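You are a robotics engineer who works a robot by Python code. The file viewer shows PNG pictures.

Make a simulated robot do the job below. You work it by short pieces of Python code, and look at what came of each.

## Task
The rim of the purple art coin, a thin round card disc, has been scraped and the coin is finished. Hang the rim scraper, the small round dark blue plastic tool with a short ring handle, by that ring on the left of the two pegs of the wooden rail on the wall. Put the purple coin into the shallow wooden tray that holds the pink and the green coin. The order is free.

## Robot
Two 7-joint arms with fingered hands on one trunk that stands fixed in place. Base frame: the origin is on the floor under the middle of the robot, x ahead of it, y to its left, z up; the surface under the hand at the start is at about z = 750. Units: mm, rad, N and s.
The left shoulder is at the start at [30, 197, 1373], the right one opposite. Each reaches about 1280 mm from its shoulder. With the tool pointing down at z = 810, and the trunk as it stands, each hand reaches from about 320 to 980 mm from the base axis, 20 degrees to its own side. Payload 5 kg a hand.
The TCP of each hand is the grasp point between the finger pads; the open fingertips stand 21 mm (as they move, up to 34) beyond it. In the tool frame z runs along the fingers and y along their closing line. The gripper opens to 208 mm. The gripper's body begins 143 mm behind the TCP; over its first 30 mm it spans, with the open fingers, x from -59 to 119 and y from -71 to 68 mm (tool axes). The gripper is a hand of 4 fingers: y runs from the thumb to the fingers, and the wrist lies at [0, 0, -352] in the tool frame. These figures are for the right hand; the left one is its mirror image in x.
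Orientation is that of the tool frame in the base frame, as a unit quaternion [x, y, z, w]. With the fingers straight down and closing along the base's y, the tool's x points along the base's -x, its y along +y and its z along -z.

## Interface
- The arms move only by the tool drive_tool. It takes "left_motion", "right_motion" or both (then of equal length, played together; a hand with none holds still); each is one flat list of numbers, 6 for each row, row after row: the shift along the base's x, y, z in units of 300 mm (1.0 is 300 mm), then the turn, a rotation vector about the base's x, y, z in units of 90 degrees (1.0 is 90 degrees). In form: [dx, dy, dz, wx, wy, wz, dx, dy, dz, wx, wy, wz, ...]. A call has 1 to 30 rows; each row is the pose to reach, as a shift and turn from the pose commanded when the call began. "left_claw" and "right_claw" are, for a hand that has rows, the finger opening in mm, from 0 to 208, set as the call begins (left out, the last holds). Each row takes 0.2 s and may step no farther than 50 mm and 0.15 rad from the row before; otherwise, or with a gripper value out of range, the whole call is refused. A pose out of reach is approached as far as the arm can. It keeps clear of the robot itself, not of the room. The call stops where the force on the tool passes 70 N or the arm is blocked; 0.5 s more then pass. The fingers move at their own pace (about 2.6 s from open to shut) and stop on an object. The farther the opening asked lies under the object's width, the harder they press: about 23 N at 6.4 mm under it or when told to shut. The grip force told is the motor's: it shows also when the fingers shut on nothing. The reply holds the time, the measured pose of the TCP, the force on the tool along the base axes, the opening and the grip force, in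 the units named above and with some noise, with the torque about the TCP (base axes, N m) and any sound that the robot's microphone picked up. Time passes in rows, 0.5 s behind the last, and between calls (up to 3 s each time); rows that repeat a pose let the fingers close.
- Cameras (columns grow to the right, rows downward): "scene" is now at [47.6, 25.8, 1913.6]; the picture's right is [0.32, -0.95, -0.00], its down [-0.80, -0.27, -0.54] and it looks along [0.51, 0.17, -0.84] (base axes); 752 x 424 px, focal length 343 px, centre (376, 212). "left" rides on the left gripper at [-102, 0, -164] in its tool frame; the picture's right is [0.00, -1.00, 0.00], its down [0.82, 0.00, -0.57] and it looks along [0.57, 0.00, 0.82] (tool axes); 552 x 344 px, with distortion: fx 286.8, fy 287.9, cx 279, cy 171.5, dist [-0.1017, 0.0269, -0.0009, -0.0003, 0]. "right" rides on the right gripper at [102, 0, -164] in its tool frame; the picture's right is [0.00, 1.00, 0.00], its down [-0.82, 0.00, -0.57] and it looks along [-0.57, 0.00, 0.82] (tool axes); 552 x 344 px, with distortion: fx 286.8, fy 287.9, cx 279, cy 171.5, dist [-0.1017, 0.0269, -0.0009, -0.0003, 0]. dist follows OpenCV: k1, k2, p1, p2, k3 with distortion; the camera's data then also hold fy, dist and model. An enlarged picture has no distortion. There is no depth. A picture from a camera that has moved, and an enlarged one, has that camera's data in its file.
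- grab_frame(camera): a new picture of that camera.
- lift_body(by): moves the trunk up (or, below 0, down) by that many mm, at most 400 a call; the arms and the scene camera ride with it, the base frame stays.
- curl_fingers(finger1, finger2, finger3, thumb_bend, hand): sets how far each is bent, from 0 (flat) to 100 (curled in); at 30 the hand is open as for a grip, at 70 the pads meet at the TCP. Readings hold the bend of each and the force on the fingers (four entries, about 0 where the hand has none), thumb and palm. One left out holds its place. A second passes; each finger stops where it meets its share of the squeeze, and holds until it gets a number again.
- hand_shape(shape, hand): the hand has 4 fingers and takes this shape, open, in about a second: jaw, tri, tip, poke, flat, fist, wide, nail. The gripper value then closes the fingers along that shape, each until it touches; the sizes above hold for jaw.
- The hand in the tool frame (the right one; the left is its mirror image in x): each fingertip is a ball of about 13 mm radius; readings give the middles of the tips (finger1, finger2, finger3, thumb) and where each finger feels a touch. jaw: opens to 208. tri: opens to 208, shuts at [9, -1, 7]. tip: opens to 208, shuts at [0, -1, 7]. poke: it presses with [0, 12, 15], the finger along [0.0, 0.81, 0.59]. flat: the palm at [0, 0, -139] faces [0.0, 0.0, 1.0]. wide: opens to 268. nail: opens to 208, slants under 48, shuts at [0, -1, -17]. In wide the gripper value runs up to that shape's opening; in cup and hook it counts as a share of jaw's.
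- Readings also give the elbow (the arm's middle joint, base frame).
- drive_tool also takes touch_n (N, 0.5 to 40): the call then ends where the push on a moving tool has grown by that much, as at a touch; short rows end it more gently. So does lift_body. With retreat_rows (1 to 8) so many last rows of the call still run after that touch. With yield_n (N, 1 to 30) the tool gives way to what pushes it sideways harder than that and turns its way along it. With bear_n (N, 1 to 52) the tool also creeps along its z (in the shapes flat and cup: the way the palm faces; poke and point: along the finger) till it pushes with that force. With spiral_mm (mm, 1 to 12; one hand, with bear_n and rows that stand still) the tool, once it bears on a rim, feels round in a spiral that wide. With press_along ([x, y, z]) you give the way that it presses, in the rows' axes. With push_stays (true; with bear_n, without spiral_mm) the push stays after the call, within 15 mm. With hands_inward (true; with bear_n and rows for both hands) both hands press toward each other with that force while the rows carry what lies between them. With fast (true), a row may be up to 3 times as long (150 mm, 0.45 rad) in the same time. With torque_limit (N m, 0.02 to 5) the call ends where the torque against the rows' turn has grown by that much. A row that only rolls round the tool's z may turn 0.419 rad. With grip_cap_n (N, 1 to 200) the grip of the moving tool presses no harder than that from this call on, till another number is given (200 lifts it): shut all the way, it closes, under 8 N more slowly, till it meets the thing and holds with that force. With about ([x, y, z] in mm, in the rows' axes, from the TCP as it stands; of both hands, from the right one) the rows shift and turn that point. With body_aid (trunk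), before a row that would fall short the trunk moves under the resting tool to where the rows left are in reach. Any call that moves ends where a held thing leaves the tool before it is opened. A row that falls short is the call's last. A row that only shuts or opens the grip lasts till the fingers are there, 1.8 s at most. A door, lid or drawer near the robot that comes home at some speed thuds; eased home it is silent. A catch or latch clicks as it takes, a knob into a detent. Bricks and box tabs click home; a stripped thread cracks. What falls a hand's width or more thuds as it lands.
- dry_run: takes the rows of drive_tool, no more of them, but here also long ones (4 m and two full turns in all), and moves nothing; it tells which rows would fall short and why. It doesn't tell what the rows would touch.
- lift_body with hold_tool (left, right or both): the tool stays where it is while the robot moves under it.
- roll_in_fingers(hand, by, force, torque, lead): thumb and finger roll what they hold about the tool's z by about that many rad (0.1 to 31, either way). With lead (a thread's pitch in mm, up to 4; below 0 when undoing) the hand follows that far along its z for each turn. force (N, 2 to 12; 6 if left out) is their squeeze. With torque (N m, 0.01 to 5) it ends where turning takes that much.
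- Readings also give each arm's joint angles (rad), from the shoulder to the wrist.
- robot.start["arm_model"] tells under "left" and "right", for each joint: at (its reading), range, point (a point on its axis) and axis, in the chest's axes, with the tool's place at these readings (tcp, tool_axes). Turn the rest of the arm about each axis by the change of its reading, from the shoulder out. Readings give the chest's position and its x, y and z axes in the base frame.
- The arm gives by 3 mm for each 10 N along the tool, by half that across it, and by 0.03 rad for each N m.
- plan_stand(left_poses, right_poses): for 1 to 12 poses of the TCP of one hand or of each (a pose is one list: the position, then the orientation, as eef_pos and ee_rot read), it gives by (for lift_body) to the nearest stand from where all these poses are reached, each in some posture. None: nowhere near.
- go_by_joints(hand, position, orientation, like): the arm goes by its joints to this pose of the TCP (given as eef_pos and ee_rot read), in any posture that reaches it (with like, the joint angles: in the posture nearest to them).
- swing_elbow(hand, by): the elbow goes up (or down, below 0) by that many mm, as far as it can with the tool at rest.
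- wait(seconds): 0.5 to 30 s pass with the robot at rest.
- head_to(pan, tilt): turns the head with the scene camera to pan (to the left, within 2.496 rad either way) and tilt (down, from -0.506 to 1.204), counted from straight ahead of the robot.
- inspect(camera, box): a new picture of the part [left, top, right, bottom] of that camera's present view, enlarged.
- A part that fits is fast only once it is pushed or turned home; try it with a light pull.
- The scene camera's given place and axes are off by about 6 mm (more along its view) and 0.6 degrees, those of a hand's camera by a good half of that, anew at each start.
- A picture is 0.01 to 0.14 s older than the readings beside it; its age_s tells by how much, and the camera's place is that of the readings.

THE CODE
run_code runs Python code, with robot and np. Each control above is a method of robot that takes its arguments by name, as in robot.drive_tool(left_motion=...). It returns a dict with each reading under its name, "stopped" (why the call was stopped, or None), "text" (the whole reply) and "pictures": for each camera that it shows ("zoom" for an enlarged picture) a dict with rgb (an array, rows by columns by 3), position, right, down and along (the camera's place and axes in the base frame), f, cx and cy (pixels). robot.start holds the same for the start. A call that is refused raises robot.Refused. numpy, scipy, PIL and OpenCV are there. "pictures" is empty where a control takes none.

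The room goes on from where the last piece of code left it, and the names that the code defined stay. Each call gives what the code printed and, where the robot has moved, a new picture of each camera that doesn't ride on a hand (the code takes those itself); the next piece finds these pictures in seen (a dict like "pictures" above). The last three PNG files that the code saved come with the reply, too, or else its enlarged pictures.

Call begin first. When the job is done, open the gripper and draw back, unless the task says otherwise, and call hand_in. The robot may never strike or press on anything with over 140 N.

Request:
begin()

```text
The code runs in /workdir/runs/start0.
time_s: 0.0
left_eef_pos: [699.4, 493.5, 1231.7]
left_ee_rot: [0.0, 1.0, -0.001, 0.0]
left_contact_force: [-0.4, -0.2, 0.5]
left_ft_torque: [0.0, -0.01, 0.01]
left_width: 207.6
left_finger_force: 0.0
left_shape: jaw
left_bend: [30.0, 30.0, 30.0, 30.0]
left_finger forces: [0.1, 0.1, 0.1, 0.0, 0.1, 0.1]
left_fingertips: [[-37.0, 116.6, 7.1], [0.4, 117.1, 7.9], [36.7, 116.8, 8.1], [-0.1, -119.7, 6.2]]
left_joint angles: [0.037, 0.51, -0.386, 1.408, -0.155, 1.129, 1.262]
left_elbow: [298.4, 358.4, 1738.5]
right_eef_pos: [750.5, -74.3, 1143.9]
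right_ee_rot: [0.0, 1.0, -0.001, 0.0]
right_contact_force: [-0.9, -0.4, 0.0]
right_ft_torque: [-0.01, 0.01, 0.02]
right_width: 207.8
right_finger_force: 0.1
right_shape: jaw
right_bend: [30.0, 30.0, 30.0, 30.0]
right_finger forces: [0.0, 0.0, 0.0, 0.1, 0.0, 0.0]
right_fingertips: [[36.8, 115.7, 9.3], [0.3, 116.4, 9.3], [-36.7, 116.1, 9.2], [0.3, -118.8, 7.0]]
right_joint angles: [-0.113, 0.757, 0.159, 1.492, -0.527, 1.045, -1.037]
right_elbow: [389.2, -259.1, 1687.6]
trunk travel left (down, up): [-225.0, 265.0]
chest position: [7.6, 2.0, 1370.3]
chest axes: [[1.0, 0.0, -0.0044], [0.0, 1.0, -0.0013], [0.0044, 0.0013, 1.0]]
head pan, tilt: [0.326, 1.0]
at 0 s; pictures: scene
```

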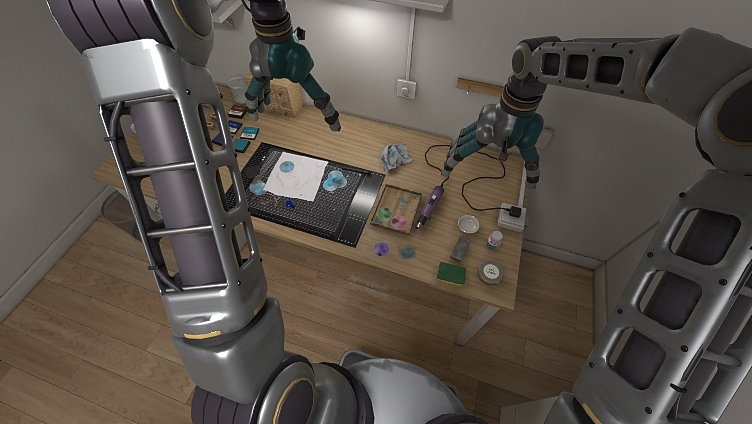

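```python
from PIL import Image
import numpy as np
print(robot.start.keys())
print(robot.start['arm_model'])
def save(p,name):
    Image.fromarray(np.asarray(p['rgb']).astype(np.uint8)).save(name)
r=robot.inspect(camera='scene',box=[350,170,470,275]); save(r['pictures']['zoom'],'a.png'); z_tray=r['pictures']['zoom']
print({k:v for k,v in z_tray.items() if k!='rgb'}, z_tray['rgb'].shape)
r=robot.inspect(camera='scene',box=[235,140,365,245]); save(r['pictures']['zoom'],'b.png'); z_mat=r['pictures']['zoom']
r=robot.inspect(camera='scene',box=[430,50,550,130]); save(r['pictures']['zoom'],'c.png'); z_rail=r['pictures']['zoom']
```

```text
dict_keys(['stopped', 'text', 'time_s', 'left_eef_pos', 'left_ee_rot', 'left_contact_force', 'left_ft_torque', 'left_width', 'left_finger_force', 'left_shape', 'left_bend', 'left_finger forces', 'left_fingertips', 'left_joint angles', 'left_elbow', 'right_eef_pos', 'right_ee_rot', 'right_contact_force', 'right_ft_torque', 'right_width', 'right_finger_force', 'right_shape', 'right_bend', 'right_finger forces', 'right_fingertips', 'right_joint angles', 'right_elbow', 'trunk travel left (down, up)', 'chest position', 'chest axes', 'head pan, tilt', 'pictures', 'arm_model'])
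{'left': {'at': [0.03735, 0.50876, -0.38572, 1.40883, -0.15551, 1.12888, 1.26187], 'range': [[-2.25147, 2.25147], [-1.46608, 2.05949], [-2.56563, 2.56563], [0.03491, 2.56563], [-2.86234, 2.86234], [-2.00713, 2.00713], [-3.00197, 3.00197]], 'point': [[24.7, 134.3, -165.2], [23.9, 195.1, 2.1], [93.3, 240.4, 119.3], [289.4, 355.9, 368.7], [426.6, 406.7, 347.9], [686.2, 489.4, 221.7], [686.8, 489.5, 151.7]], 'axis': [[-0.0041, 0.3417, 0.9398], [-0.0358, 0.9391, -0.3416], [-0.4832, -0.3155, -0.8167], [-0.3624, 0.9212, -0.1415], [-0.8645, -0.2755, 0.4204], [-0.3041, 0.9527, -0.001], [-0.008, -0.0015, 1.0]], 'slides': [False, False, False, False, False, False, False], 'tcp': [689.0, 489.9, -130.5], 'tool_axes': [[-1.0, 0.0, -0.008], [0.0, 1.0, 0.0015], [0.008, 0.0015, -1.0]]}, 'right': {'at': [-0.11397, 0.75695, 0.1583, 1.49295, -0.52622, 1.04493, -1.03603], 'range': [[-2.25147, 2.25147], [-1.46608, 2.05949], [-2.56563, 2.56563], [0.03491, 2.56563], [-2.86234, 2.86234], [-2.00713, 2.00713], [-3.00197, 3.00197]], 'point': [[24.7, -137.4, -165.5], [23.9, -198.6, 1.6], [121.4, -224.0, 103.8], [378.9, -263.5, 318.7], [511.5, -210.2, 281.2], [736.2, -77.5, 132.7], [736.8, -77.4, 62.7]], 'axis': [[0.0041, 0.3441, -0.9389], [-0.1153, 0.9328, 0.3414], [0.6791, -0.1768, 0.7125], [-0.2281, 0.8717, 0.4337], [0.7484, 0.4419, -0.4946], [-0.5101, 0.8601, -0.0033], [0.009, 0.0014, -1.0]], 'slides': [False, False, False, False, False, False, False], 'tcp': [739.4, -77.0, -219.4], 'tool_axes': [[-1.0, -0.0005, -0.009], [-0.0005, 1.0, 0.0014], [0.009, 0.0014, -1.0]]}}
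{'position': array([  47.6,   25.8, 1913.6]), 'right': array([ 3.207e-01, -9.472e-01, -2.000e-04]), 'down': array([-0.7992, -0.2705, -0.5367]), 'along': array([ 0.5083,  0.1723, -0.8438]), 'f': 1386.7, 'cx': 238.7, 'cy': 169.6, 'age_s': 0.049} (424, 752, 3)
at 0 s; pictures: a.png, b.png, c.png
```

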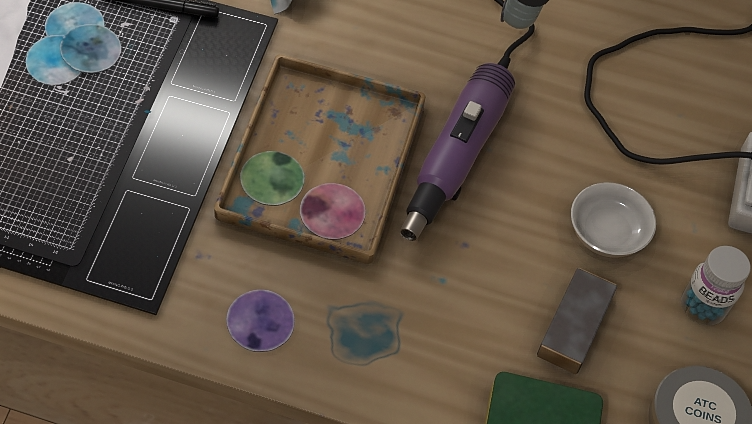

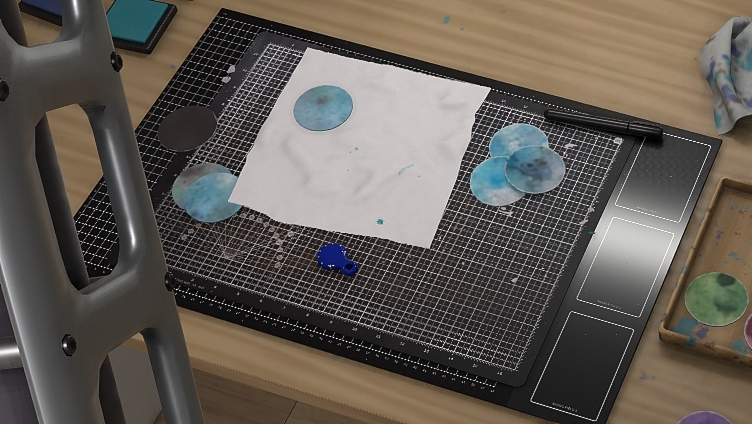

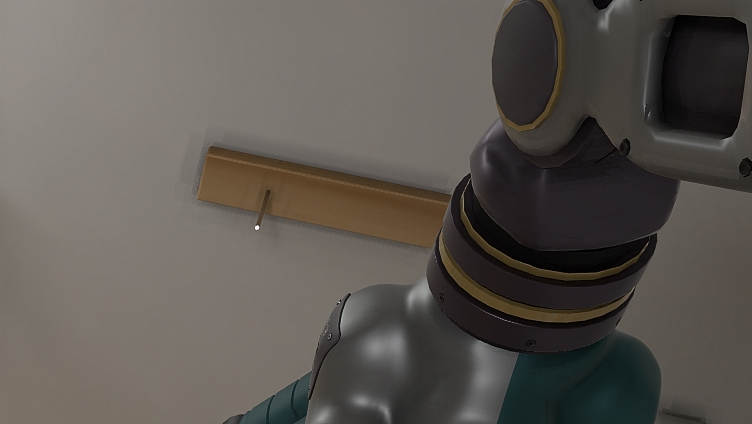

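```python
import cv2
from scipy.spatial.transform import Rotation as Rot
def cam(p): return {k:v for k,v in p.items() if k!='rgb'}
def ray(p,u,v):
    if 'dist' in p and p['dist'] is not None:
        K=np.array([[p['f'],0,p['cx']],[0,p.get('fy',p['f']),p['cy']],[0,0,1.]])
        xy=cv2.undistortPoints(np.array([[[u,v]]],float),K,np.array(p['dist'],float))[0,0]
    else:
        xy=np.array([(u-p['cx'])/p['f'],(v-p['cy'])/p['f']])
    d=xy[0]*np.array(p['right'])+xy[1]*np.array(p['down'])+np.array(p['along'])
    return np.array(p['position'],float),d/np.linalg.norm(d)
def onz(p,u,v,z):
    o,d=ray(p,u,v); return o+d*(z-o[2])/d[2]
def onx(p,u,v,x):
    o,d=ray(p,u,v); return o+d*(x-o[0])/d[0]
def proj(p,P):
    q=np.array(P,float)-np.array(p['position'])
    x=q@np.array(p['right']);y=q@np.array(p['down']);z=q@np.array(p['along'])
    if 'dist' in p and p['dist'] is not None:
        K=np.array([[p['f'],0,p['cx']],[0,p.get('fy',p['f']),p['cy']],[0,0,1.]])
        return cv2.projectPoints(np.array([[x,y,z]]),np.zeros(3),np.zeros(3),K,np.array(p['dist'],float))[0][0,0]
    return np.array([p['cx']+p['f']*x/z,p['cy']+p['f']*y/z])
def tri(rays):
    A=np.zeros((3,3));b=np.zeros(3)
    for o,d in rays:
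        M=np.eye(3)-np.outer(d,d);A+=M;b+=M@o
    P=np.linalg.solve(A,b)
    return P,[np.linalg.norm(np.cross(P-o,d)) for o,d in rays]
np.set_printoptions(precision=3,suppress=True,linewidth=150)
print('coin',onz(z_tray,260,320,750),onz(z_tray,227,320,750),onz(z_tray,294,320,750))
print('tray',[onz(z_tray,*uv,765) for uv in [(277,57),(424,94),(374,257),(215,212)]])
print('green',onz(z_tray,272,177,755),'pink',onz(z_tray,333,210,755))
print('scraper',onz(z_mat,332,257,755),onz(z_mat,349,267,755))
r=robot.inspect(camera='scene',box=[275,193,305,213]); save(r['pictures']['zoom'],'a.png'); z_s=r['pictures']['zoom']
r=robot.grab_frame(camera='left'); pl=r['pictures']['left']; save(pl,'b.png'); print(cam(pl))
r=robot.grab_frame(camera='right'); pr=r['pictures']['right']; save(pr,'c.png'); print(cam(pr))
```

```text
coin [597.845 191.453 750.   ] [588.003 220.532 750.   ] [607.986 161.493 750.   ]
tray [array([883.047, 267.086, 765.   ]), array([886.206, 111.076, 765.   ]), array([687.855, 108.031, 765.   ]), array([686.365, 266.438, 765.   ])]
green [747.871 228.478 755.   ] pink [730.836 160.616 755.   ]
scraper [670.439 609.572 755.   ] [665.006 588.035 755.   ]
{'position': array([ 802.7,  492.3, 1393.7]), 'right': array([ 0.004, -1.   ,  0.002]), 'down': array([-0.82 , -0.003,  0.572]), 'along': array([-0.572, -0.004, -0.82 ]), 'f': 286.8, 'cx': 279.0, 'cy': 171.5, 'fy': 287.9, 'dist': array([-0.102,  0.027, -0.001, -0.   ,  0.   ]), 'model': 'radial', 'age_s': 0.03}
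{'position': array([ 646.1,  -72.2, 1307.3]), 'right': array([0.004, 1.   , 0.   ]), 'down': array([ 0.821, -0.003,  0.572]), 'along': array([ 0.572, -0.002, -0.821]), 'f': 286.8, 'cx': 279.0, 'cy': 171.5, 'fy': 287.9, 'dist': array([-0.102,  0.027, -0.001, -0.   ,  0.   ]), 'model': 'radial', 'age_s': 0.025}
at 0 s; pictures: a.png, b.png, c.png
```

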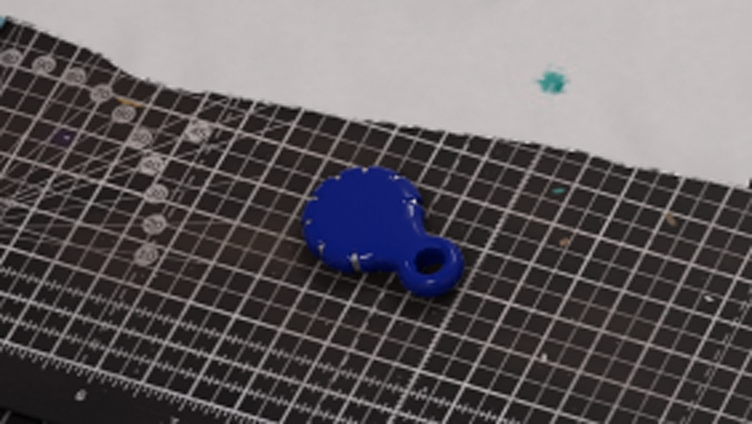

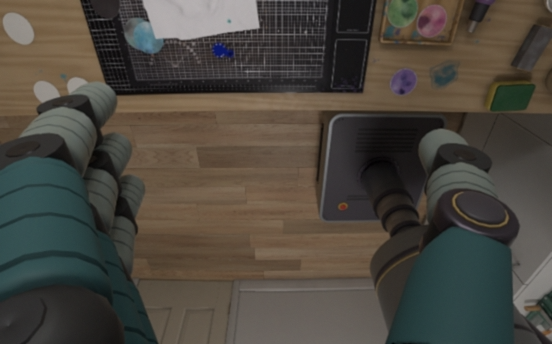

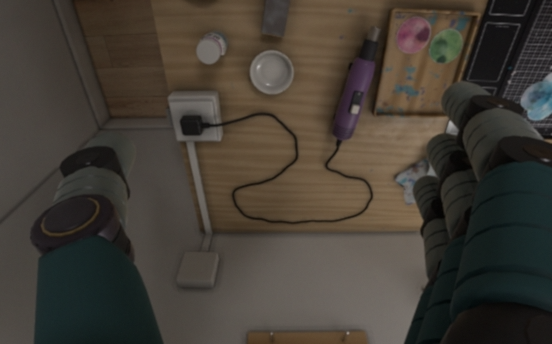

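```python
r=robot.inspect(camera='right',box=[240,300,380,344]); save(r['pictures']['zoom'],'a.png'); z_rail_r=r['pictures']['zoom']; print(cam(z_rail_r))
r=robot.inspect(camera='left',box=[195,30,255,70]); save(r['pictures']['zoom'],'b.png'); z_s_l=r['pictures']['zoom']
r=robot.inspect(camera='scene',box=[450,70,490,105]); save(r['pictures']['zoom'],'c.png'); z_rail2=r['pictures']['zoom']
```

```text
{'position': array([ 646.1,  -72.2, 1307.3]), 'right': array([0.004, 1.   , 0.   ]), 'down': array([ 0.821, -0.003,  0.572]), 'along': array([ 0.572, -0.002, -0.821]), 'f': 1079.2, 'cx': 152.4, 'cy': -382.3, 'age_s': 0.025}
at 0 s; pictures: a.png, b.png, c.png
```

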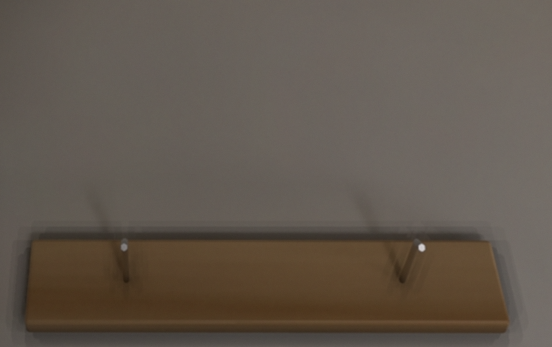

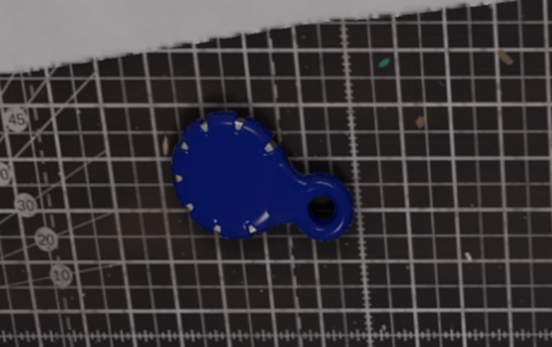

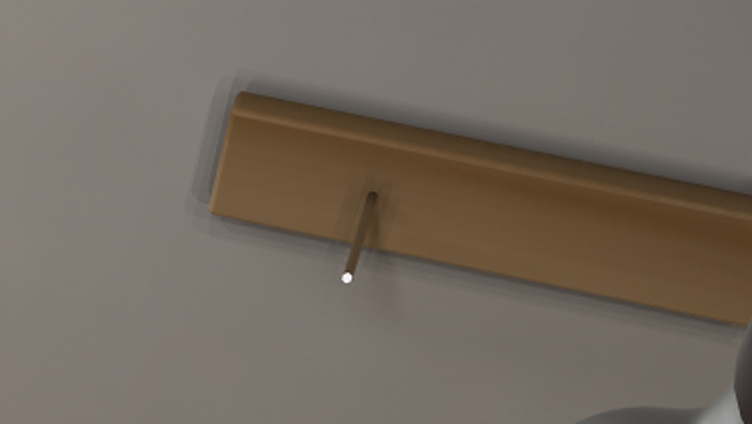

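```python
print('peg tip',tri([ray(z_rail_r,422,247),ray(z_rail2,347,278)]))
print('peg base',tri([ray(z_rail_r,403,281),ray(z_rail2,373,195)]))
print('rail top-left',tri([ray(z_rail_r,507,330),ray(z_rail2,243,92)]))
print('rail bottom-left',tri([ray(z_rail_r,490,241),ray(z_rail2,211,212)]))
print('scr hole',tri([ray(z_s_l,321,208),ray(z_s,430,261)]))
print('scr c',tri([ray(z_s_l,229,175),ray(z_s,361,215)]))
for uv in [(229,175),(321,208),(172,175),(229,112),(229,238),(353,212),(308,208),(335,208),(321,172),(321,242)]:
    print(uv,onz(z_s_l,*uv,760))
print('coin',tri([ray(pl,403.5,81),ray(z_tray,260,320)]))
print('green',tri([ray(pr,446,46),ray(z_tray,272,177)]))
print(onz(pr,300,233,750))
```

```text
peg tip (array([1158.145,   45.109, 1072.211]), [np.float64(3.0148855263747207), np.float64(3.014885526374872)])
peg base (array([1213.138,   45.205, 1062.496]), [np.float64(3.253833071085587), np.float64(3.2538330710854586)])
rail top-left (array([1225.076,   93.096, 1079.856]), [np.float64(3.8479649698785394), np.float64(3.8479649698784697)])
rail bottom-left (array([1213.332,   92.829, 1043.974]), [np.float64(2.9576209702159892), np.float64(2.9576209702158565)])
scr hole (array([664.969, 592.32 , 753.899]), [np.float64(3.8252625028387106), np.float64(3.825262502838295)])
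scr c (array([672.689, 615.627, 752.944]), [np.float64(3.7536461313066383), np.float64(3.753646131306616)])
(229, 175) [672.56  617.775 760.   ]
(321, 208) [664.635 594.894 760.   ]
(172, 175) [672.503 632.424 760.   ]
(229, 112) [687.528 616.007 760.   ]
(229, 238) [657.148 619.596 760.   ]
(353, 212) [663.687 586.691 760.   ]
(308, 208) [664.622 598.261 760.   ]
(335, 208) [664.649 591.268 760.   ]
(321, 172) [673.374 594.061 760.   ]
(321, 242) [656.246 595.694 760.   ]
coin (array([603.673, 195.339, 734.512]), [np.float64(2.2112724913528132), np.float64(2.211272491352632)])
green (array([741.863, 228.452, 770.258]), [np.float64(3.6294628695256117), np.float64(3.6294628695255433)])
[1243.76   -15.531  750.   ]
at 0 s; pictures: none, as the robot has not moved
```

```python
last={}
def upd(r):
    global last
    last.update({k:v for k,v in r.items() if k not in('pictures',)})
    return r
upd(robot.start)
def pose(h): return np.array(last[h+'_eef_pos'],float),Rot.from_quat(last[h+'_ee_rot'])
def show(h,r=None):
    r=r or last
    print('t',r.get('time_s'),'stopped',r.get('stopped'),'| pos',r[h+'_eef_pos'],'rot',r[h+'_ee_rot'],'F',r[h+'_contact_force'],'T',r[h+'_ft_torque'],'w',r[h+'_width'],'grip',r[h+'_finger_force'],'ff',r[h+'_finger forces'])
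def rows_to(p0,R0,p1,R1,step=40,astep=0.12,hold=0,minn=1):
    dp=np.array(p1,float)-p0; w=(R1*R0.inv()).as_rotvec()
    n=max(minn,int(np.ceil(np.linalg.norm(dp)/step)),int(np.ceil(np.linalg.norm(w)/astep)))
    rows=[np.r_[dp*(i+1)/n/300,w*(i+1)/n/(np.pi/2)] for i in range(n)]
    rows+= [rows[-1]]*hold
    return rows
def flat(rows): return [float(x) for r in rows for x in r]
def move(h,p1=None,R1=None,claw=None,step=40,astep=0.12,hold=0,quiet=False,**kw):
    p0,R0=pose(h)
    if p1 is None:p1=p0
    if R1 is None:R1=R0
    rows=rows_to(p0,R0,p1,R1,step,astep,hold)
    assert len(rows)<=30,len(rows)
    a={h+'_motion':flat(rows)}
    if claw is not None:a[h+'_claw']=claw
    r=upd(robot.drive_tool(**a,**kw))
    if not quiet: show(h,r)
    return r
def rel(h,d=(0,0,0),w=(0,0,0),n=1,hold=0,claw=None,quiet=False,**kw):
    rows=[np.r_[np.array(d,float)*(i+1)/n/300,np.array(w,float)*(i+1)/n/(np.pi/2)] for i in range(n)]
    rows+=[rows[-1]]*hold
    a={h+'_motion':flat(rows)}
    if claw is not None:a[h+'_claw']=claw
    r=upd(robot.drive_tool(**a,**kw))
    if not quiet: show(h,r)
    return r
def dry(h,p1,R1):
    p0,R0=pose(h)
    rows=rows_to(p0,R0,p1,R1,60,0.2)
    return robot.dry_run(**{h+'_motion':flat(rows)})['text']
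def grab(c,name=None):
    r=robot.grab_frame(camera=c); p=r['pictures'][c]
    if name: save(p,name)
    return p
def zoom(c,box,name=None):
    r=robot.inspect(camera=c,box=[int(b) for b in box]); p=r['pictures']['zoom']
    if name: save(p,name)
    return p
Rdown=Rot.from_quat([0,1,0,0])
def Rz(deg): return Rot.from_euler('z',deg,degrees=True)
def Ry(deg): return Rot.from_euler('y',deg,degrees=True)
def Rx(deg): return Rot.from_euler('x',deg,degrees=True)
r=upd(robot.hand_shape(shape='nail',hand='left')); print(r['text'])
for w in [100,75,63,48,40,30]:
    r=rel('left',claw=w,hold=2,quiet=True); print(w,r['left_width'],r['left_fingertips'],r['left_bend'])
    if w==63: grab('left','a.png')
grab('left','b.png')
```

```text
time_s: 0.9
left_eef_pos: [698.9, 493.2, 1231.5]
left_ee_rot: [0.0, 1.0, -0.001, -0.001]
left_contact_force: [-0.3, 1.3, -0.4]
left_ft_torque: [0.01, 0.03, 0.01]
left_width: 207.7
left_finger_force: 0.1
left_shape: nail
left_bend: [1.0, 30.0, 1.0, 22.0]
left_finger forces: [0.0, 0.1, 0.0, 0.0, 0.1, 0.0]
left_fingertips: [[-37.0, 161.0, -17.7], [0.4, 117.1, 7.9], [37.6, 162.0, -18.9], [-0.1, -119.7, 6.2]]
left_joint angles: [0.037, 0.51, -0.386, 1.408, -0.155, 1.129, 1.262]
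left_elbow: [298.4, 358.4, 1738.5]
right_eef_pos: [750.1, -74.2, 1142.7]
right_ee_rot: [0.0, 1.0, -0.001, -0.001]
right_contact_force: [0.5, 0.0, 0.2]
right_ft_torque: [-0.01, 0.0, -0.02]
right_width: 207.8
right_finger_force: 0.0
right_shape: jaw
right_bend: [30.0, 30.0, 30.0, 30.0]
right_finger forces: [0.1, 0.0, 0.0, 0.0, 0.1, 0.1]
right_fingertips: [[36.8, 115.7, 9.3], [0.3, 116.4, 9.3], [-36.7, 116.1, 9.2], [0.3, -118.8, 7.0]]
right_joint angles: [-0.115, 0.757, 0.159, 1.492, -0.527, 1.047, -1.037]
right_elbow: [385.2, -260.9, 1688.0]
trunk travel left (down, up): [-225.0, 265.0]
chest position: [7.3, 2.0, 1370.3]
chest axes: [[1.0, 0.0, -0.0044], [0.0, 1.0, -0.0012], [0.0044, 0.0012, 1.0]]
head pan, tilt: [0.326, 1.0]
100 99.8 [[-36.8, 164.4, -19.9], [0.5, 62.7, 8.3], [37.5, 164.7, -20.4], [0.1, -66.0, 6.7]] [0.0, 51.0, 0.0, 51.0]
75 76.7 [[-36.9, 163.7, -19.8], [-0.5, 51.0, 8.3], [37.5, 164.3, -20.3], [0.3, -54.3, 6.7]] [0.0, 56.0, 0.0, 55.0]
63 63.4 [[-36.7, 162.9, -17.8], [0.2, 44.8, 0.0], [36.7, 163.2, -18.5], [0.1, -46.4, -2.3]] [0.0, 59.0, 0.0, 51.0]
48 48.0 [[-37.4, 161.3, -16.4], [0.1, 36.5, -15.5], [37.2, 161.1, -16.4], [-0.8, -39.5, -17.9]] [1.0, 65.0, 1.0, 50.0]
40 38.8 [[-37.2, 164.0, -18.8], [0.0, 31.6, -16.5], [37.0, 163.8, -19.4], [-0.1, -35.2, -18.4]] [0.0, 68.0, 0.0, 52.0]
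30 29.7 [[-36.7, 160.0, -15.3], [-0.3, 28.2, -16.1], [37.0, 163.8, -19.4], [-0.6, -31.4, -18.4]] [1.0, 70.0, 0.0, 55.0]
at 11 s; pictures: scene, a.png, b.png
```

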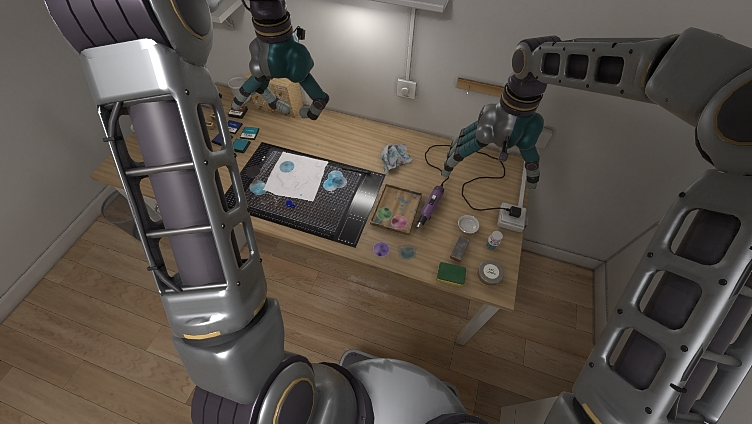

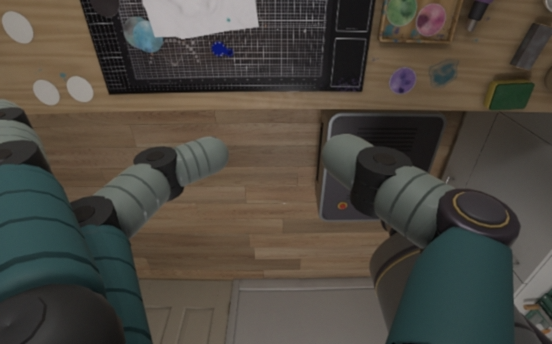

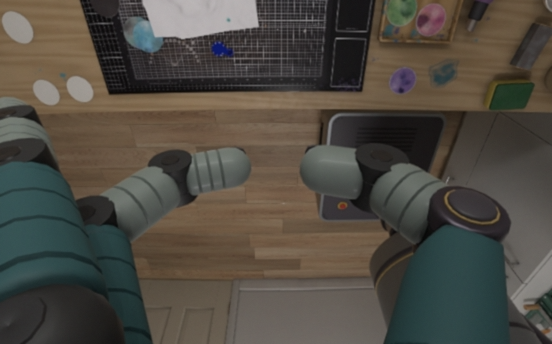

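```python
zoom('left',[180,110,380,230],'a.png')
zoom('scene',[225,65,345,135],'b.png')
r=upd(robot.hand_shape(shape='tip',hand='left'))
for w in [75,48,30,10]:
    r=rel('left',claw=w,hold=2,quiet=True); print(w,r['left_width'],r['left_fingertips'],r['left_bend'])
    if w==30: grab('left','c.png')
```

```text
75 76.1 [[-36.5, 164.0, -19.0], [0.7, 50.1, 7.5], [36.9, 163.9, -19.1], [-0.6, -52.4, 4.3]] [0.0, 56.0, 0.0, 55.0]
48 48.4 [[-37.2, 163.2, -20.3], [-0.5, 37.4, 7.6], [36.9, 162.1, -17.4], [0.2, -38.9, 4.3]] [0.0, 61.0, 0.0, 60.0]
30 31.0 [[-37.3, 162.8, -19.0], [-0.2, 26.8, 8.7], [37.2, 157.9, -13.6], [0.3, -30.7, 5.2]] [0.0, 65.0, 3.0, 64.0]
10 11.0 [[-36.7, 158.2, -14.2], [-0.6, 17.3, 8.2], [37.5, 164.4, -20.0], [-0.1, -20.0, 4.9]] [2.0, 68.0, 0.0, 68.0]
at 21 s; pictures: scene, a.png, b.png, c.png
```

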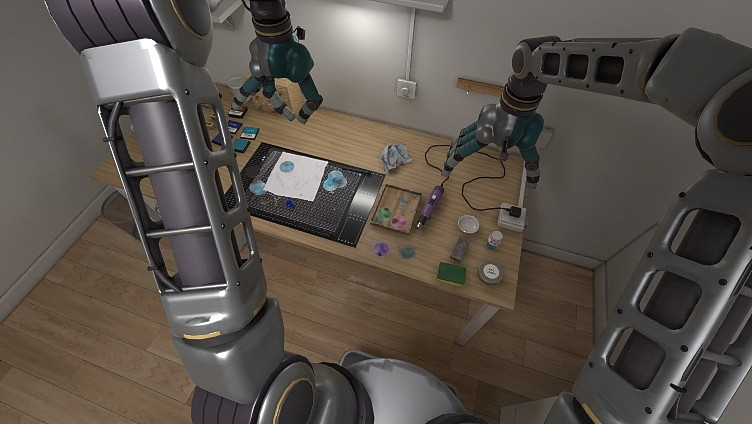

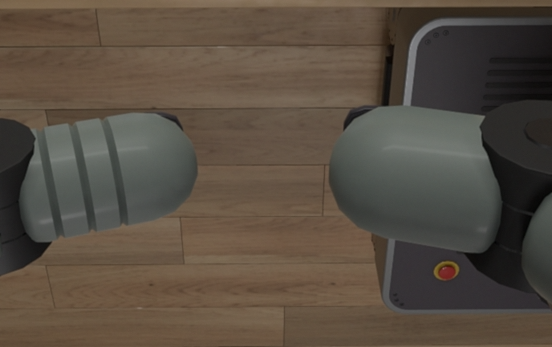

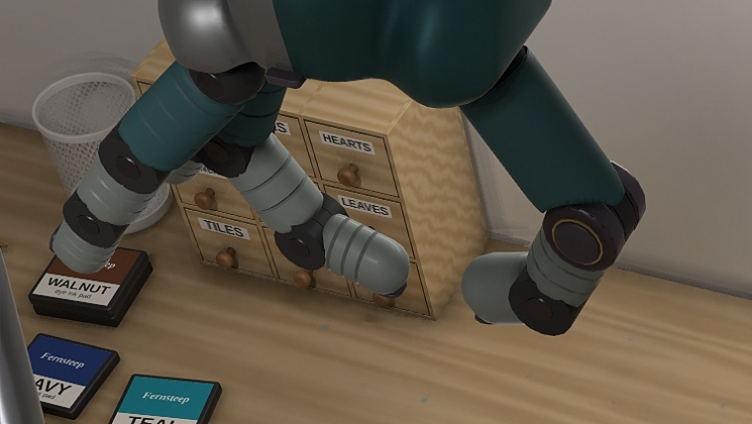

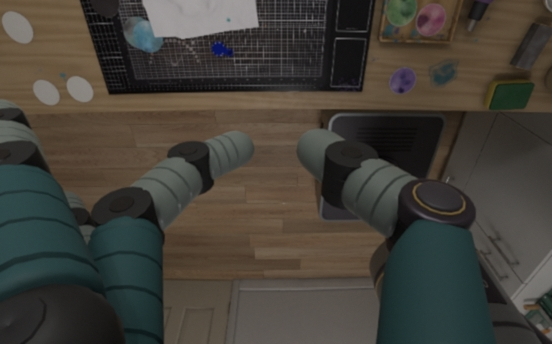

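```python
r=upd(robot.hand_shape(shape='nail',hand='left'))
Rs=Rz(-109)*Rdown
print(Rs.as_matrix())
print(dry('left',[672,616,900],Rs))
Rh=Ry(-90)*Rdown
print(Rh.as_matrix())
for Rt in [Rh,Ry(-100)*Rdown]:
    print(robot.plan_stand(left_poses=[[1150,45,1048]+list(Rt.as_quat()),[1205,45,1040]+list(Rt.as_quat())])['text'])
move('left',[672,616,900],Rs,claw=44,step=25,astep=0.1)
pL1=grab('left','a.png')
```

```text
[[ 0.326  0.946  0.   ]
 [ 0.946 -0.326  0.   ]
 [ 0.     0.    -1.   ]]
every row is in reach
left fingertips at the last pose, as now bent (base frame): [[810.0, 530.0, 915.0], [782.0, 578.0, 892.0], [840.0, 598.0, 921.0], [563.0, 654.0, 892.0]]
[[-0.  0.  1.]
 [ 0.  1.  0.]
 [-1.  0. -0.]]
by: None
by: None
t 26.7 stopped None | pos [673.4, 614.9, 900.4] rot [0.815, 0.58, -0.003, 0.003] F [0.6, -0.1, -0.4] T [0.0, -0.01, -0.02] w 43.8 grip 0.1 ff [0.0, 0.1, 0.0, 0.1, 0.0, 0.1]
at 27 s; pictures: scene, a.png
```

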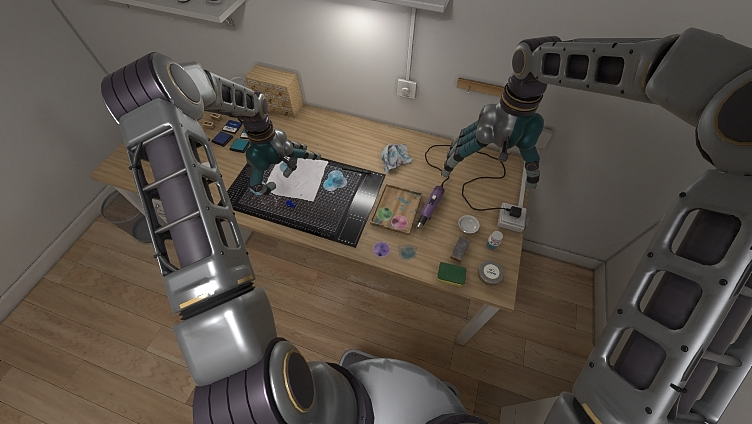

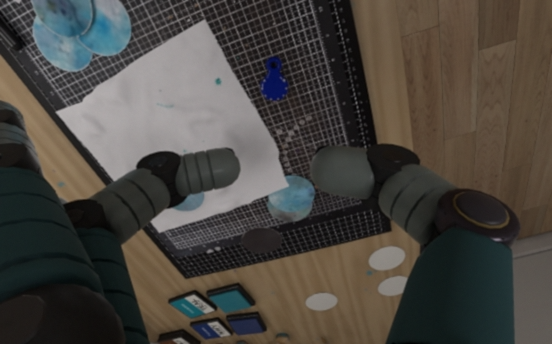

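```python
zL1=zoom('left',[235,45,315,110],'a.png')
print(dry('left',[1150,45,1048],Rh))
print(dry('left',[1100,345,1048],Rh))
print(robot.plan_stand(left_poses=[[1100,345,1048]+list(Rh.as_quat())])['text'])
print(robot.plan_stand(right_poses=[[1150,45,1048]+list((Rh*Rz(180)).as_quat())])['text'])
print(dry('right',[600,-450,1200],Rdown))
```

```text
every row is in reach
left fingertips at the last pose, as now bent (base frame): [[1129.0, 211.0, 1085.0], [1133.0, 81.0, 1048.0], [1129.0, 210.0, 1011.0], [1131.0, 9.0, 1048.0]]
every row is in reach
left fingertips at the last pose, as now bent (base frame): [[1079.0, 511.0, 1085.0], [1083.0, 381.0, 1048.0], [1079.0, 510.0, 1011.0], [1081.0, 309.0, 1048.0]]
by: -200.0
by: -200.0
every row is in reach
right fingertips at the last pose, as now bent (base frame): [[561.0, -334.0, 1194.0], [598.0, -334.0, 1194.0], [635.0, -334.0, 1194.0], [598.0, -569.0, 1196.0]]
at 27 s; pictures: scene, a.png
```

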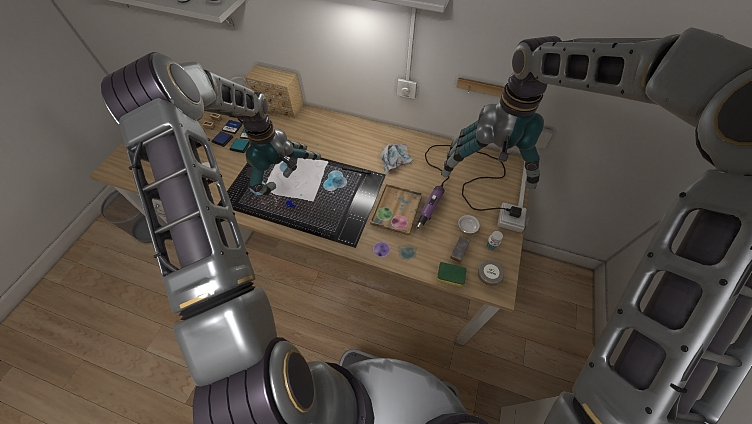

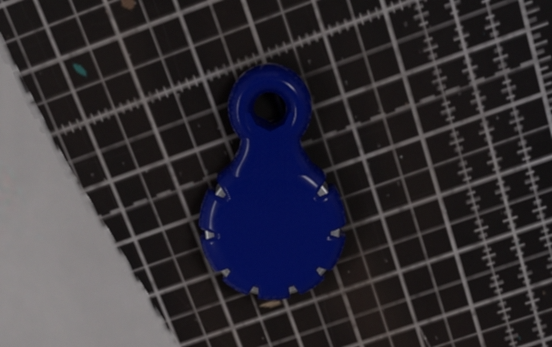

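```python
upd(robot.head_to(pan=-0.6,tilt=0.7)); grab('scene','a.png')
upd(robot.head_to(pan=0.1,tilt=0.45)); grab('scene','b.png')
upd(robot.head_to(pan=0.326,tilt=1.0))
```

```text
at 31 s; pictures: scene, a.png, b.png
```

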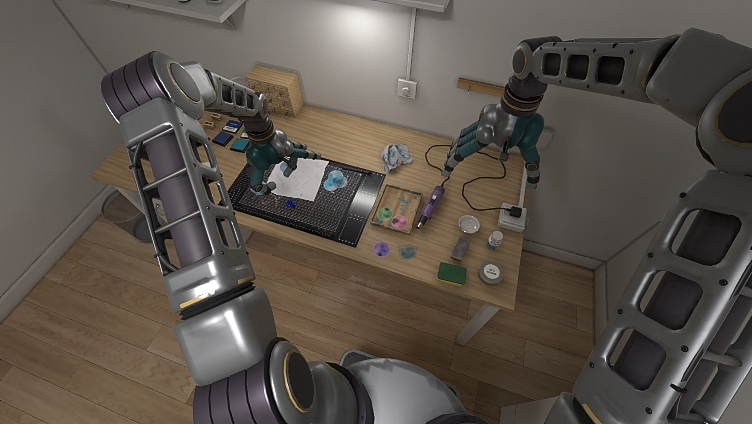

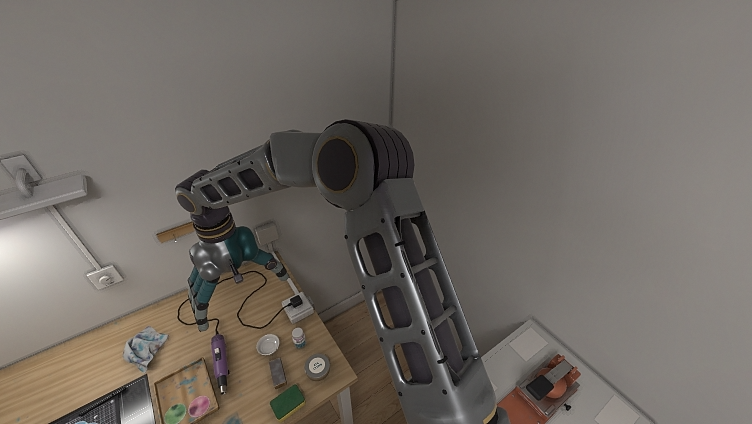

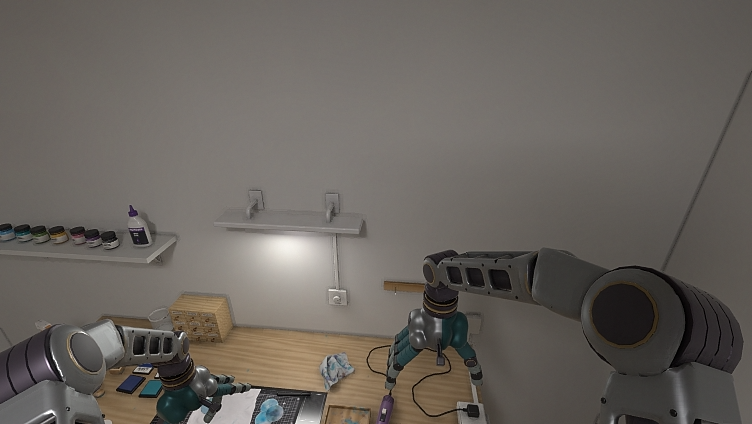

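```python
move('left',[672,616,830],Rs,step=25)
pL2=grab('left','b.png')
u=proj(pL2,[669,608,757]); print(u)
zL2=zoom('left',[u[0]-45,u[1]-35,u[0]+45,u[1]+35],'a.png')
print(cam(zL2))
for uv in [(269,104),(272,233),(200,233),(346,233),(272,299),(270,64),(228,104),(313,104),(253,104),(285,104)]:
    print(uv,onz(zL1,*uv,757))
```

```text
t 32.8 stopped None | pos [672.9, 616.9, 829.3] rot [0.814, 0.581, -0.001, -0.001] F [-0.7, -0.3, -0.8] T [0.01, 0.0, -0.02] w 43.8 grip 0.0 ff [0.1, 0.1, 0.0, 0.0, 0.0, 0.1]
[280.54  103.982]
{'position': array([640.9, 518.9, 991.9]), 'right': array([-0.947,  0.32 ,  0.003]), 'down': array([0.264, 0.776, 0.573]), 'along': array([ 0.181,  0.543, -0.82 ]), 'f': 1396.3, 'cx': 270.8, 'cy': 509.3, 'age_s': 0.034}
(269, 104) [671.391 587.367 757.   ]
(272, 233) [679.444 612.107 757.   ]
(200, 233) [693.732 607.256 757.   ]
(346, 233) [664.762 617.091 757.   ]
(272, 299) [684.194 625.634 757.   ]
(270, 64) [668.687 580.286 757.   ]
(228, 104) [679.141 584.733 757.   ]
(313, 104) [663.075 590.192 757.   ]
(253, 104) [674.415 586.339 757.   ]
(285, 104) [668.367 588.394 757.   ]
at 33 s; pictures: scene, b.png, a.png
```

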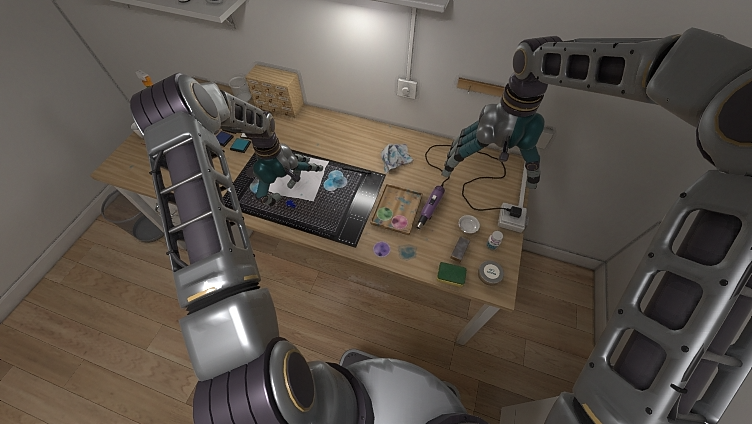

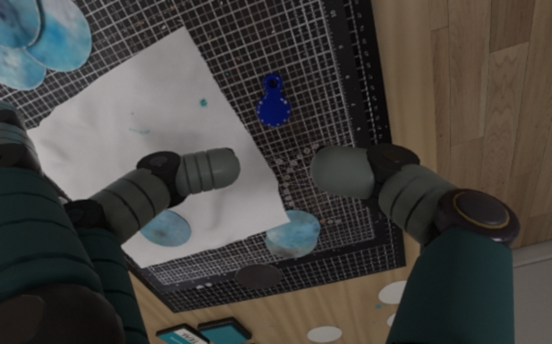

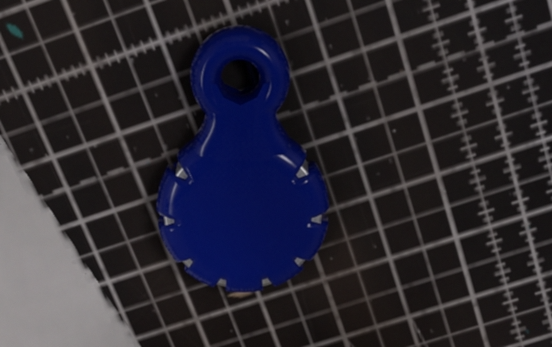

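```python
views=[]
def addview(h,P,half=70):
    p=grab(h); u=proj(p,P)
    hw=half;hh=half*344/552
    u=np.clip(u,[hw,hh],[552-hw,344-hh])
    z=zoom(h,[u[0]-hw,u[1]-hh,u[0]+hw,u[1]+hh])
    return dict(full=p,z=z,pose=pose(h))
S0=np.array([676,610,757.])
views.append(addview('left',S0,90))
for P,yaw,tilt in [([672,616,850],-60,0),([672,616,850],-10,0),([640,616,900],-10,0),([672,616,850],-150,0),([700,680,850],-109,0),([650,540,850],-109,0),([672,616,810],-109,0)]:
    move('left',P,Rz(yaw)*Rdown,step=30,hold=2,quiet=True)
    upd(robot.wait(seconds=0.5))
    views.append(addview('left',S0,90)); show('left')
W=np.vstack([np.hstack([cv2.resize(views[i*4+j]['z']['rgb'],(368,230)) for j in range(4)]) for i in range(2)])
Image.fromarray(W).save('a.png')
```

```text
t 35.7 stopped None | pos [669.3, 617.8, 850.1] rot [0.501, 0.865, 0.0, -0.002] F [-0.1, 0.0, -0.8] T [-0.03, -0.02, 0.02] w 43.8 grip 0.1 ff [0.0, 0.1, 0.0, 0.0, 0.0, 0.1]
t 38.6 stopped None | pos [673.1, 615.9, 850.7] rot [0.087, 0.996, -0.001, -0.001] F [0.4, -0.2, 0.7] T [0.0, 0.0, -0.03] w 43.8 grip 0.0 ff [0.0, 0.0, 0.1, 0.0, 0.1, 0.1]
t 40.4 stopped None | pos [642.2, 614.6, 901.3] rot [0.086, 0.996, 0.001, 0.002] F [-0.1, -0.2, 0.6] T [0.0, -0.02, 0.01] w 43.8 grip 0.0 ff [0.0, 0.0, 0.0, 0.1, 0.0, 0.1]
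t 45.6 stopped None | pos [670.8, 617.7, 847.2] rot [0.966, 0.257, 0.002, 0.002] F [0.8, -0.2, 0.4] T [0.0, 0.03, -0.03] w 43.8 grip 0.0 ff [0.1, 0.0, 0.1, 0.0, 0.1, 0.0]
t 48.1 stopped None | pos [699.2, 678.2, 850.5] rot [0.813, 0.582, -0.002, -0.002] F [0.3, -0.5, -0.8] T [-0.01, 0.0, -0.01] w 43.8 grip 0.1 ff [0.1, 0.1, 0.0, 0.1, 0.1, 0.0]
t 50.9 stopped None | pos [649.9, 540.8, 851.6] rot [0.815, 0.579, -0.001, 0.002] F [0.3, 0.7, 0.2] T [0.02, 0.01, -0.01] w 43.8 grip 0.1 ff [0.1, 0.0, 0.1, 0.0, 0.0, 0.1]
t 52.7 stopped None | pos [673.6, 614.8, 812.1] rot [0.813, 0.582, 0.001, -0.001] F [0.1, -0.2, 0.0] T [-0.01, 0.01, -0.02] w 43.8 grip 0.0 ff [0.1, 0.1, 0.1, 0.0, 0.0, 0.1]
at 53 s; pictures: scene, a.png
```

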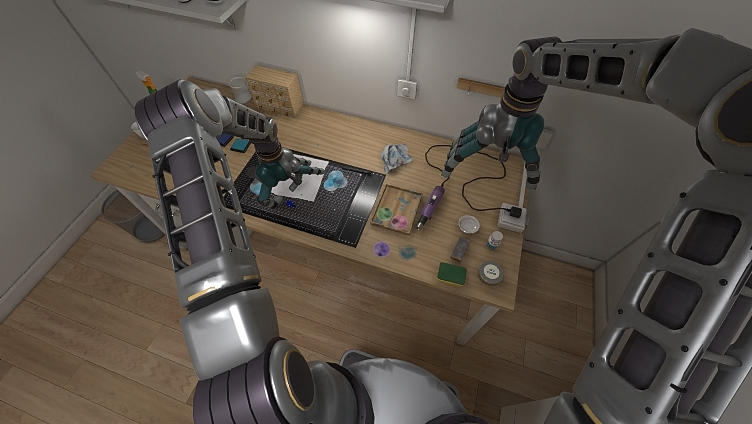

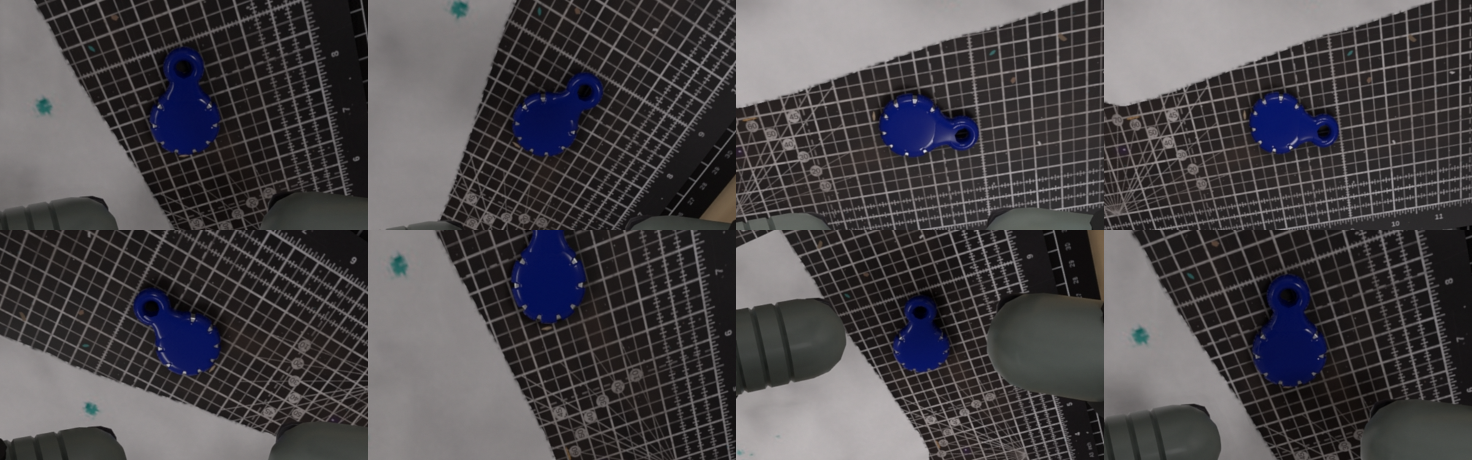

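```python
from scipy.optimize import least_squares
def corr(p,x):
    # x: rotvec(3) in camera axes (deg), shift(3) in camera axes (mm)
    M=np.array([p['right'],p['down'],p['along']],float).T
    U,_,Vt=np.linalg.svd(M);M=U@Vt
    M2=M@Rot.from_rotvec(np.radians(x[:3])).as_matrix()
    q=dict(p);q['position']=np.array(p['position'],float)+M@x[3:6];q['right'],q['down'],q['along']=M2.T
    return q
def projN(p,P):
    q=P-np.array(p['position']);z=q@p['along']
    return np.stack([p['cx']+p['f']*(q@p['right'])/z,p['cy']+p['f']*(q@p['down'])/z],-1)
def ortho(p,c,z,half=70,s=4):
    g=(np.arange(2*half*s)-half*s)/s
    X,Y=np.meshgrid(c[0]-g,c[1]-g,indexing='ij')
    uv=projN(p,np.stack([X,Y,np.full_like(X,z)],-1)).astype(np.float32)
    im=cv2.remap(np.asarray(p['rgb']),uv[...,0],uv[...,1],cv2.INTER_LINEAR)
    return im,uv
def bluemask(im):
    im=im.astype(int);return (im[...,2]-im[...,0]>25)&(im[...,2]-im[...,1]>20)
ims=[];uvs=[];cs=[]
for v in views:
    im,uv=ortho(v['z'],S0,752);ims.append(im);uvs.append(uv)
    m=bluemask(im);dt=cv2.distanceTransform(cv2.morphologyEx(m.astype(np.uint8),cv2.MORPH_CLOSE,np.ones((15,15),np.uint8)),cv2.DIST_L2,5)
    cs.append(np.array(np.unravel_index(dt.argmax(),dt.shape))[::-1]);print(cs[-1],dt.max()/4)
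Image.fromarray(np.vstack([np.hstack([cv2.resize(ims[i*4+j],(350,350)) for j in range(4)]) for i in range(2)])).save('a.png')
```

```text
[267 275] 14.480622
[255 279] 14.436047
[258 298] 14.586822
[256 295] 14.339147
[279 280] 14.489922
[274 272] 14.188372
[262 275] 14.636047
[264 277] 14.339147
at 53 s; pictures: a.png
```

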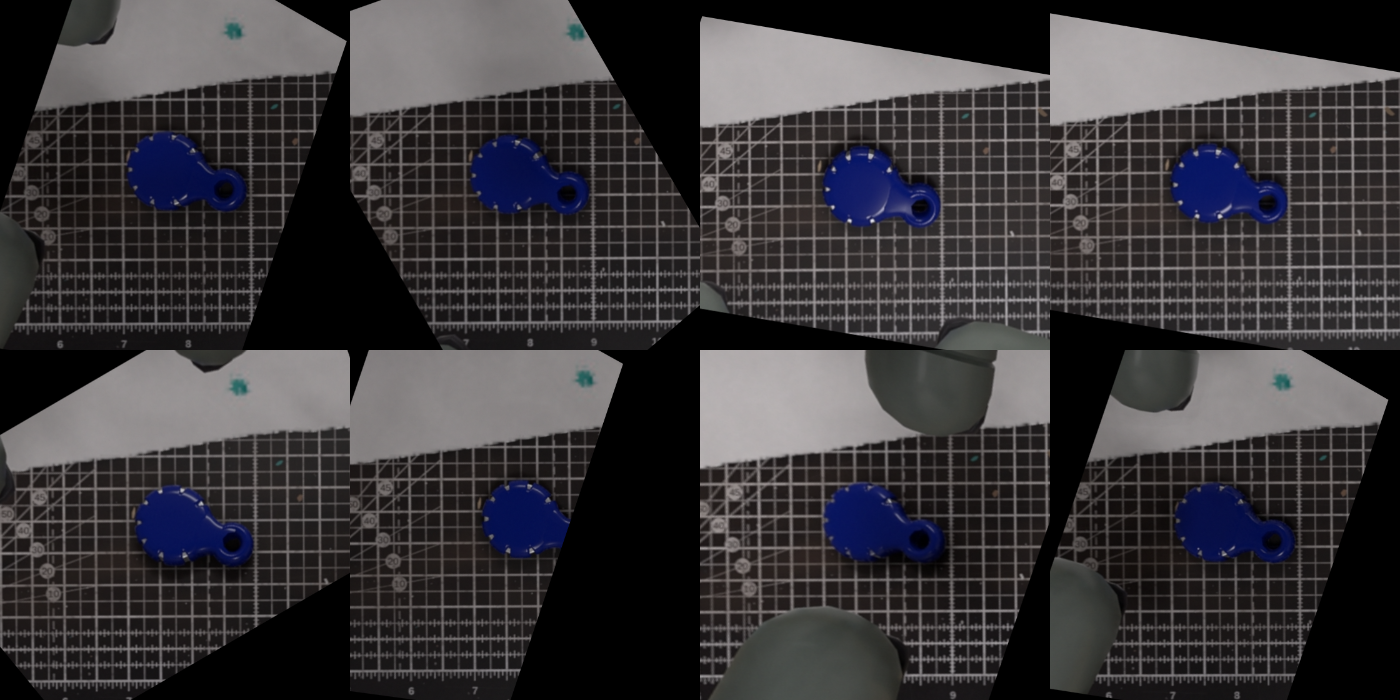

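```python
k=560/350
ref=2
lm=[(726-700,151),(726-700,203),(732-700,225),(739-700,247),(965-700,116),(986-700,150),(1011-700,233),(941-700,282),(941-700,172),(781-700,285),(781-700,140),(941-700,250)]
lm=[(int(a*k),int(b*k)) for a,b in lm]
def hp(im):
    g=cv2.cvtColor(im,cv2.COLOR_RGB2GRAY).astype(np.float32);return cv2.GaussianBlur(g,(0,0),1.2)-cv2.GaussianBlur(g,(0,0),8)
H=[np.pad(hp(i),60) for i in ims]
obs=[]
for j,(a,b) in enumerate(lm):
    T=H[ref][b+60-22:b+60+23,a+60-22:a+60+23]
    for i in range(len(views)):
        o=cs[i]-cs[ref];A,B=a+o[0],b+o[1];R_=11
        Sx=H[i][B+60-22-R_:B+60+23+R_,A+60-22-R_:A+60+23+R_]
        c=cv2.matchTemplate(Sx,T,cv2.TM_CCOEFF_NORMED);_,mx,_,loc=cv2.minMaxLoc(c)
        if mx<0.8 or min(loc)==0 or max(loc)==2*R_:continue
        dx=0.5*(c[loc[1],loc[0]-1]-c[loc[1],loc[0]+1])/(c[loc[1],loc[0]-1]-2*mx+c[loc[1],loc[0]+1])
        dy=0.5*(c[loc[1]-1,loc[0]]-c[loc[1]+1,loc[0]])/(c[loc[1]-1,loc[0]]-2*mx+c[loc[1]+1,loc[0]])
        uu=A+loc[0]-R_+dx;vv=B+loc[1]-R_+dy
        P=np.array([S0[0]-(vv-280)/4,S0[1]-(uu-280)/4,752])
        obs.append((i,j,projN(views[i]['z'],P),P))
print(len(obs),[sum(o[0]==i for o in obs) for i in range(8)])
nv=len(views)
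def res(x):
    pts=x[7:7+2*len(lm)].reshape(-1,2);e=x[7+2*len(lm):].reshape(nv,6)
    cams=[corr(v['z'],x[:6]+e[i]) for i,v in enumerate(views)]
    r=[(projN(cams[i],np.r_[pts[j],x[6]])-uv)/0.4 for i,j,uv,_ in obs]
    return np.r_[np.ravel(r),x[:3]/0.35,x[3:6]/3.5,(e[:,:3]/0.12).ravel(),(e[:,3:]/0.6).ravel()]
x0=np.r_[np.zeros(6),752,np.ravel([[S0[0]-(b-280)/4,S0[1]-(a-280)/4] for a,b in lm]),np.zeros(6*nv)]
s=least_squares(res,x0,loss='soft_l1')
cov=np.linalg.pinv(s.jac.T@s.jac)
print(s.x[:7],np.sqrt(np.diag(cov))[:7]);print(s.x[7+2*len(lm):].reshape(nv,6));print(np.std(s.fun[:2*len(obs)])*.4)
xL=s.x[:6].copy();zmat=s.x[6];eL=s.x[7+2*len(lm):].reshape(nv,6)
vc=[corr(v['z'],xL+eL[i]) for i,v in enumerate(views)]
ims2=[ortho(v,S0,zmat+6,30,8)[0] for v in vc]
Image.fromarray(np.vstack([np.hstack([cv2.resize(ims2[i*4+j],(360,360)) for j in range(4)]) for i in range(2)])).save('a.png')
```

```text
61 [11, 12, 12, 12, 0, 6, 0, 8]
[  0.276   0.249   0.466   1.692   0.774   0.606 753.273] [0.124 0.306 0.417 1.02  2.203 3.002 4.213]
[[-0.005 -0.002 -0.048 -0.102  0.141  0.305]
 [-0.031  0.076  0.008  0.422  0.176 -0.36 ]
 [ 0.022 -0.037  0.033 -0.246 -0.172  0.069]
 [ 0.001 -0.005  0.037  0.083  0.07  -0.047]
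 [ 0.     0.    -0.     0.     0.     0.   ]
 [ 0.03   0.049  0.041  0.352 -0.121 -0.062]
 [ 0.    -0.     0.    -0.    -0.     0.   ]
 [ 0.01  -0.046 -0.039 -0.446 -0.071  0.096]]
0.03895181646483054
at 53 s; pictures: a.png
```

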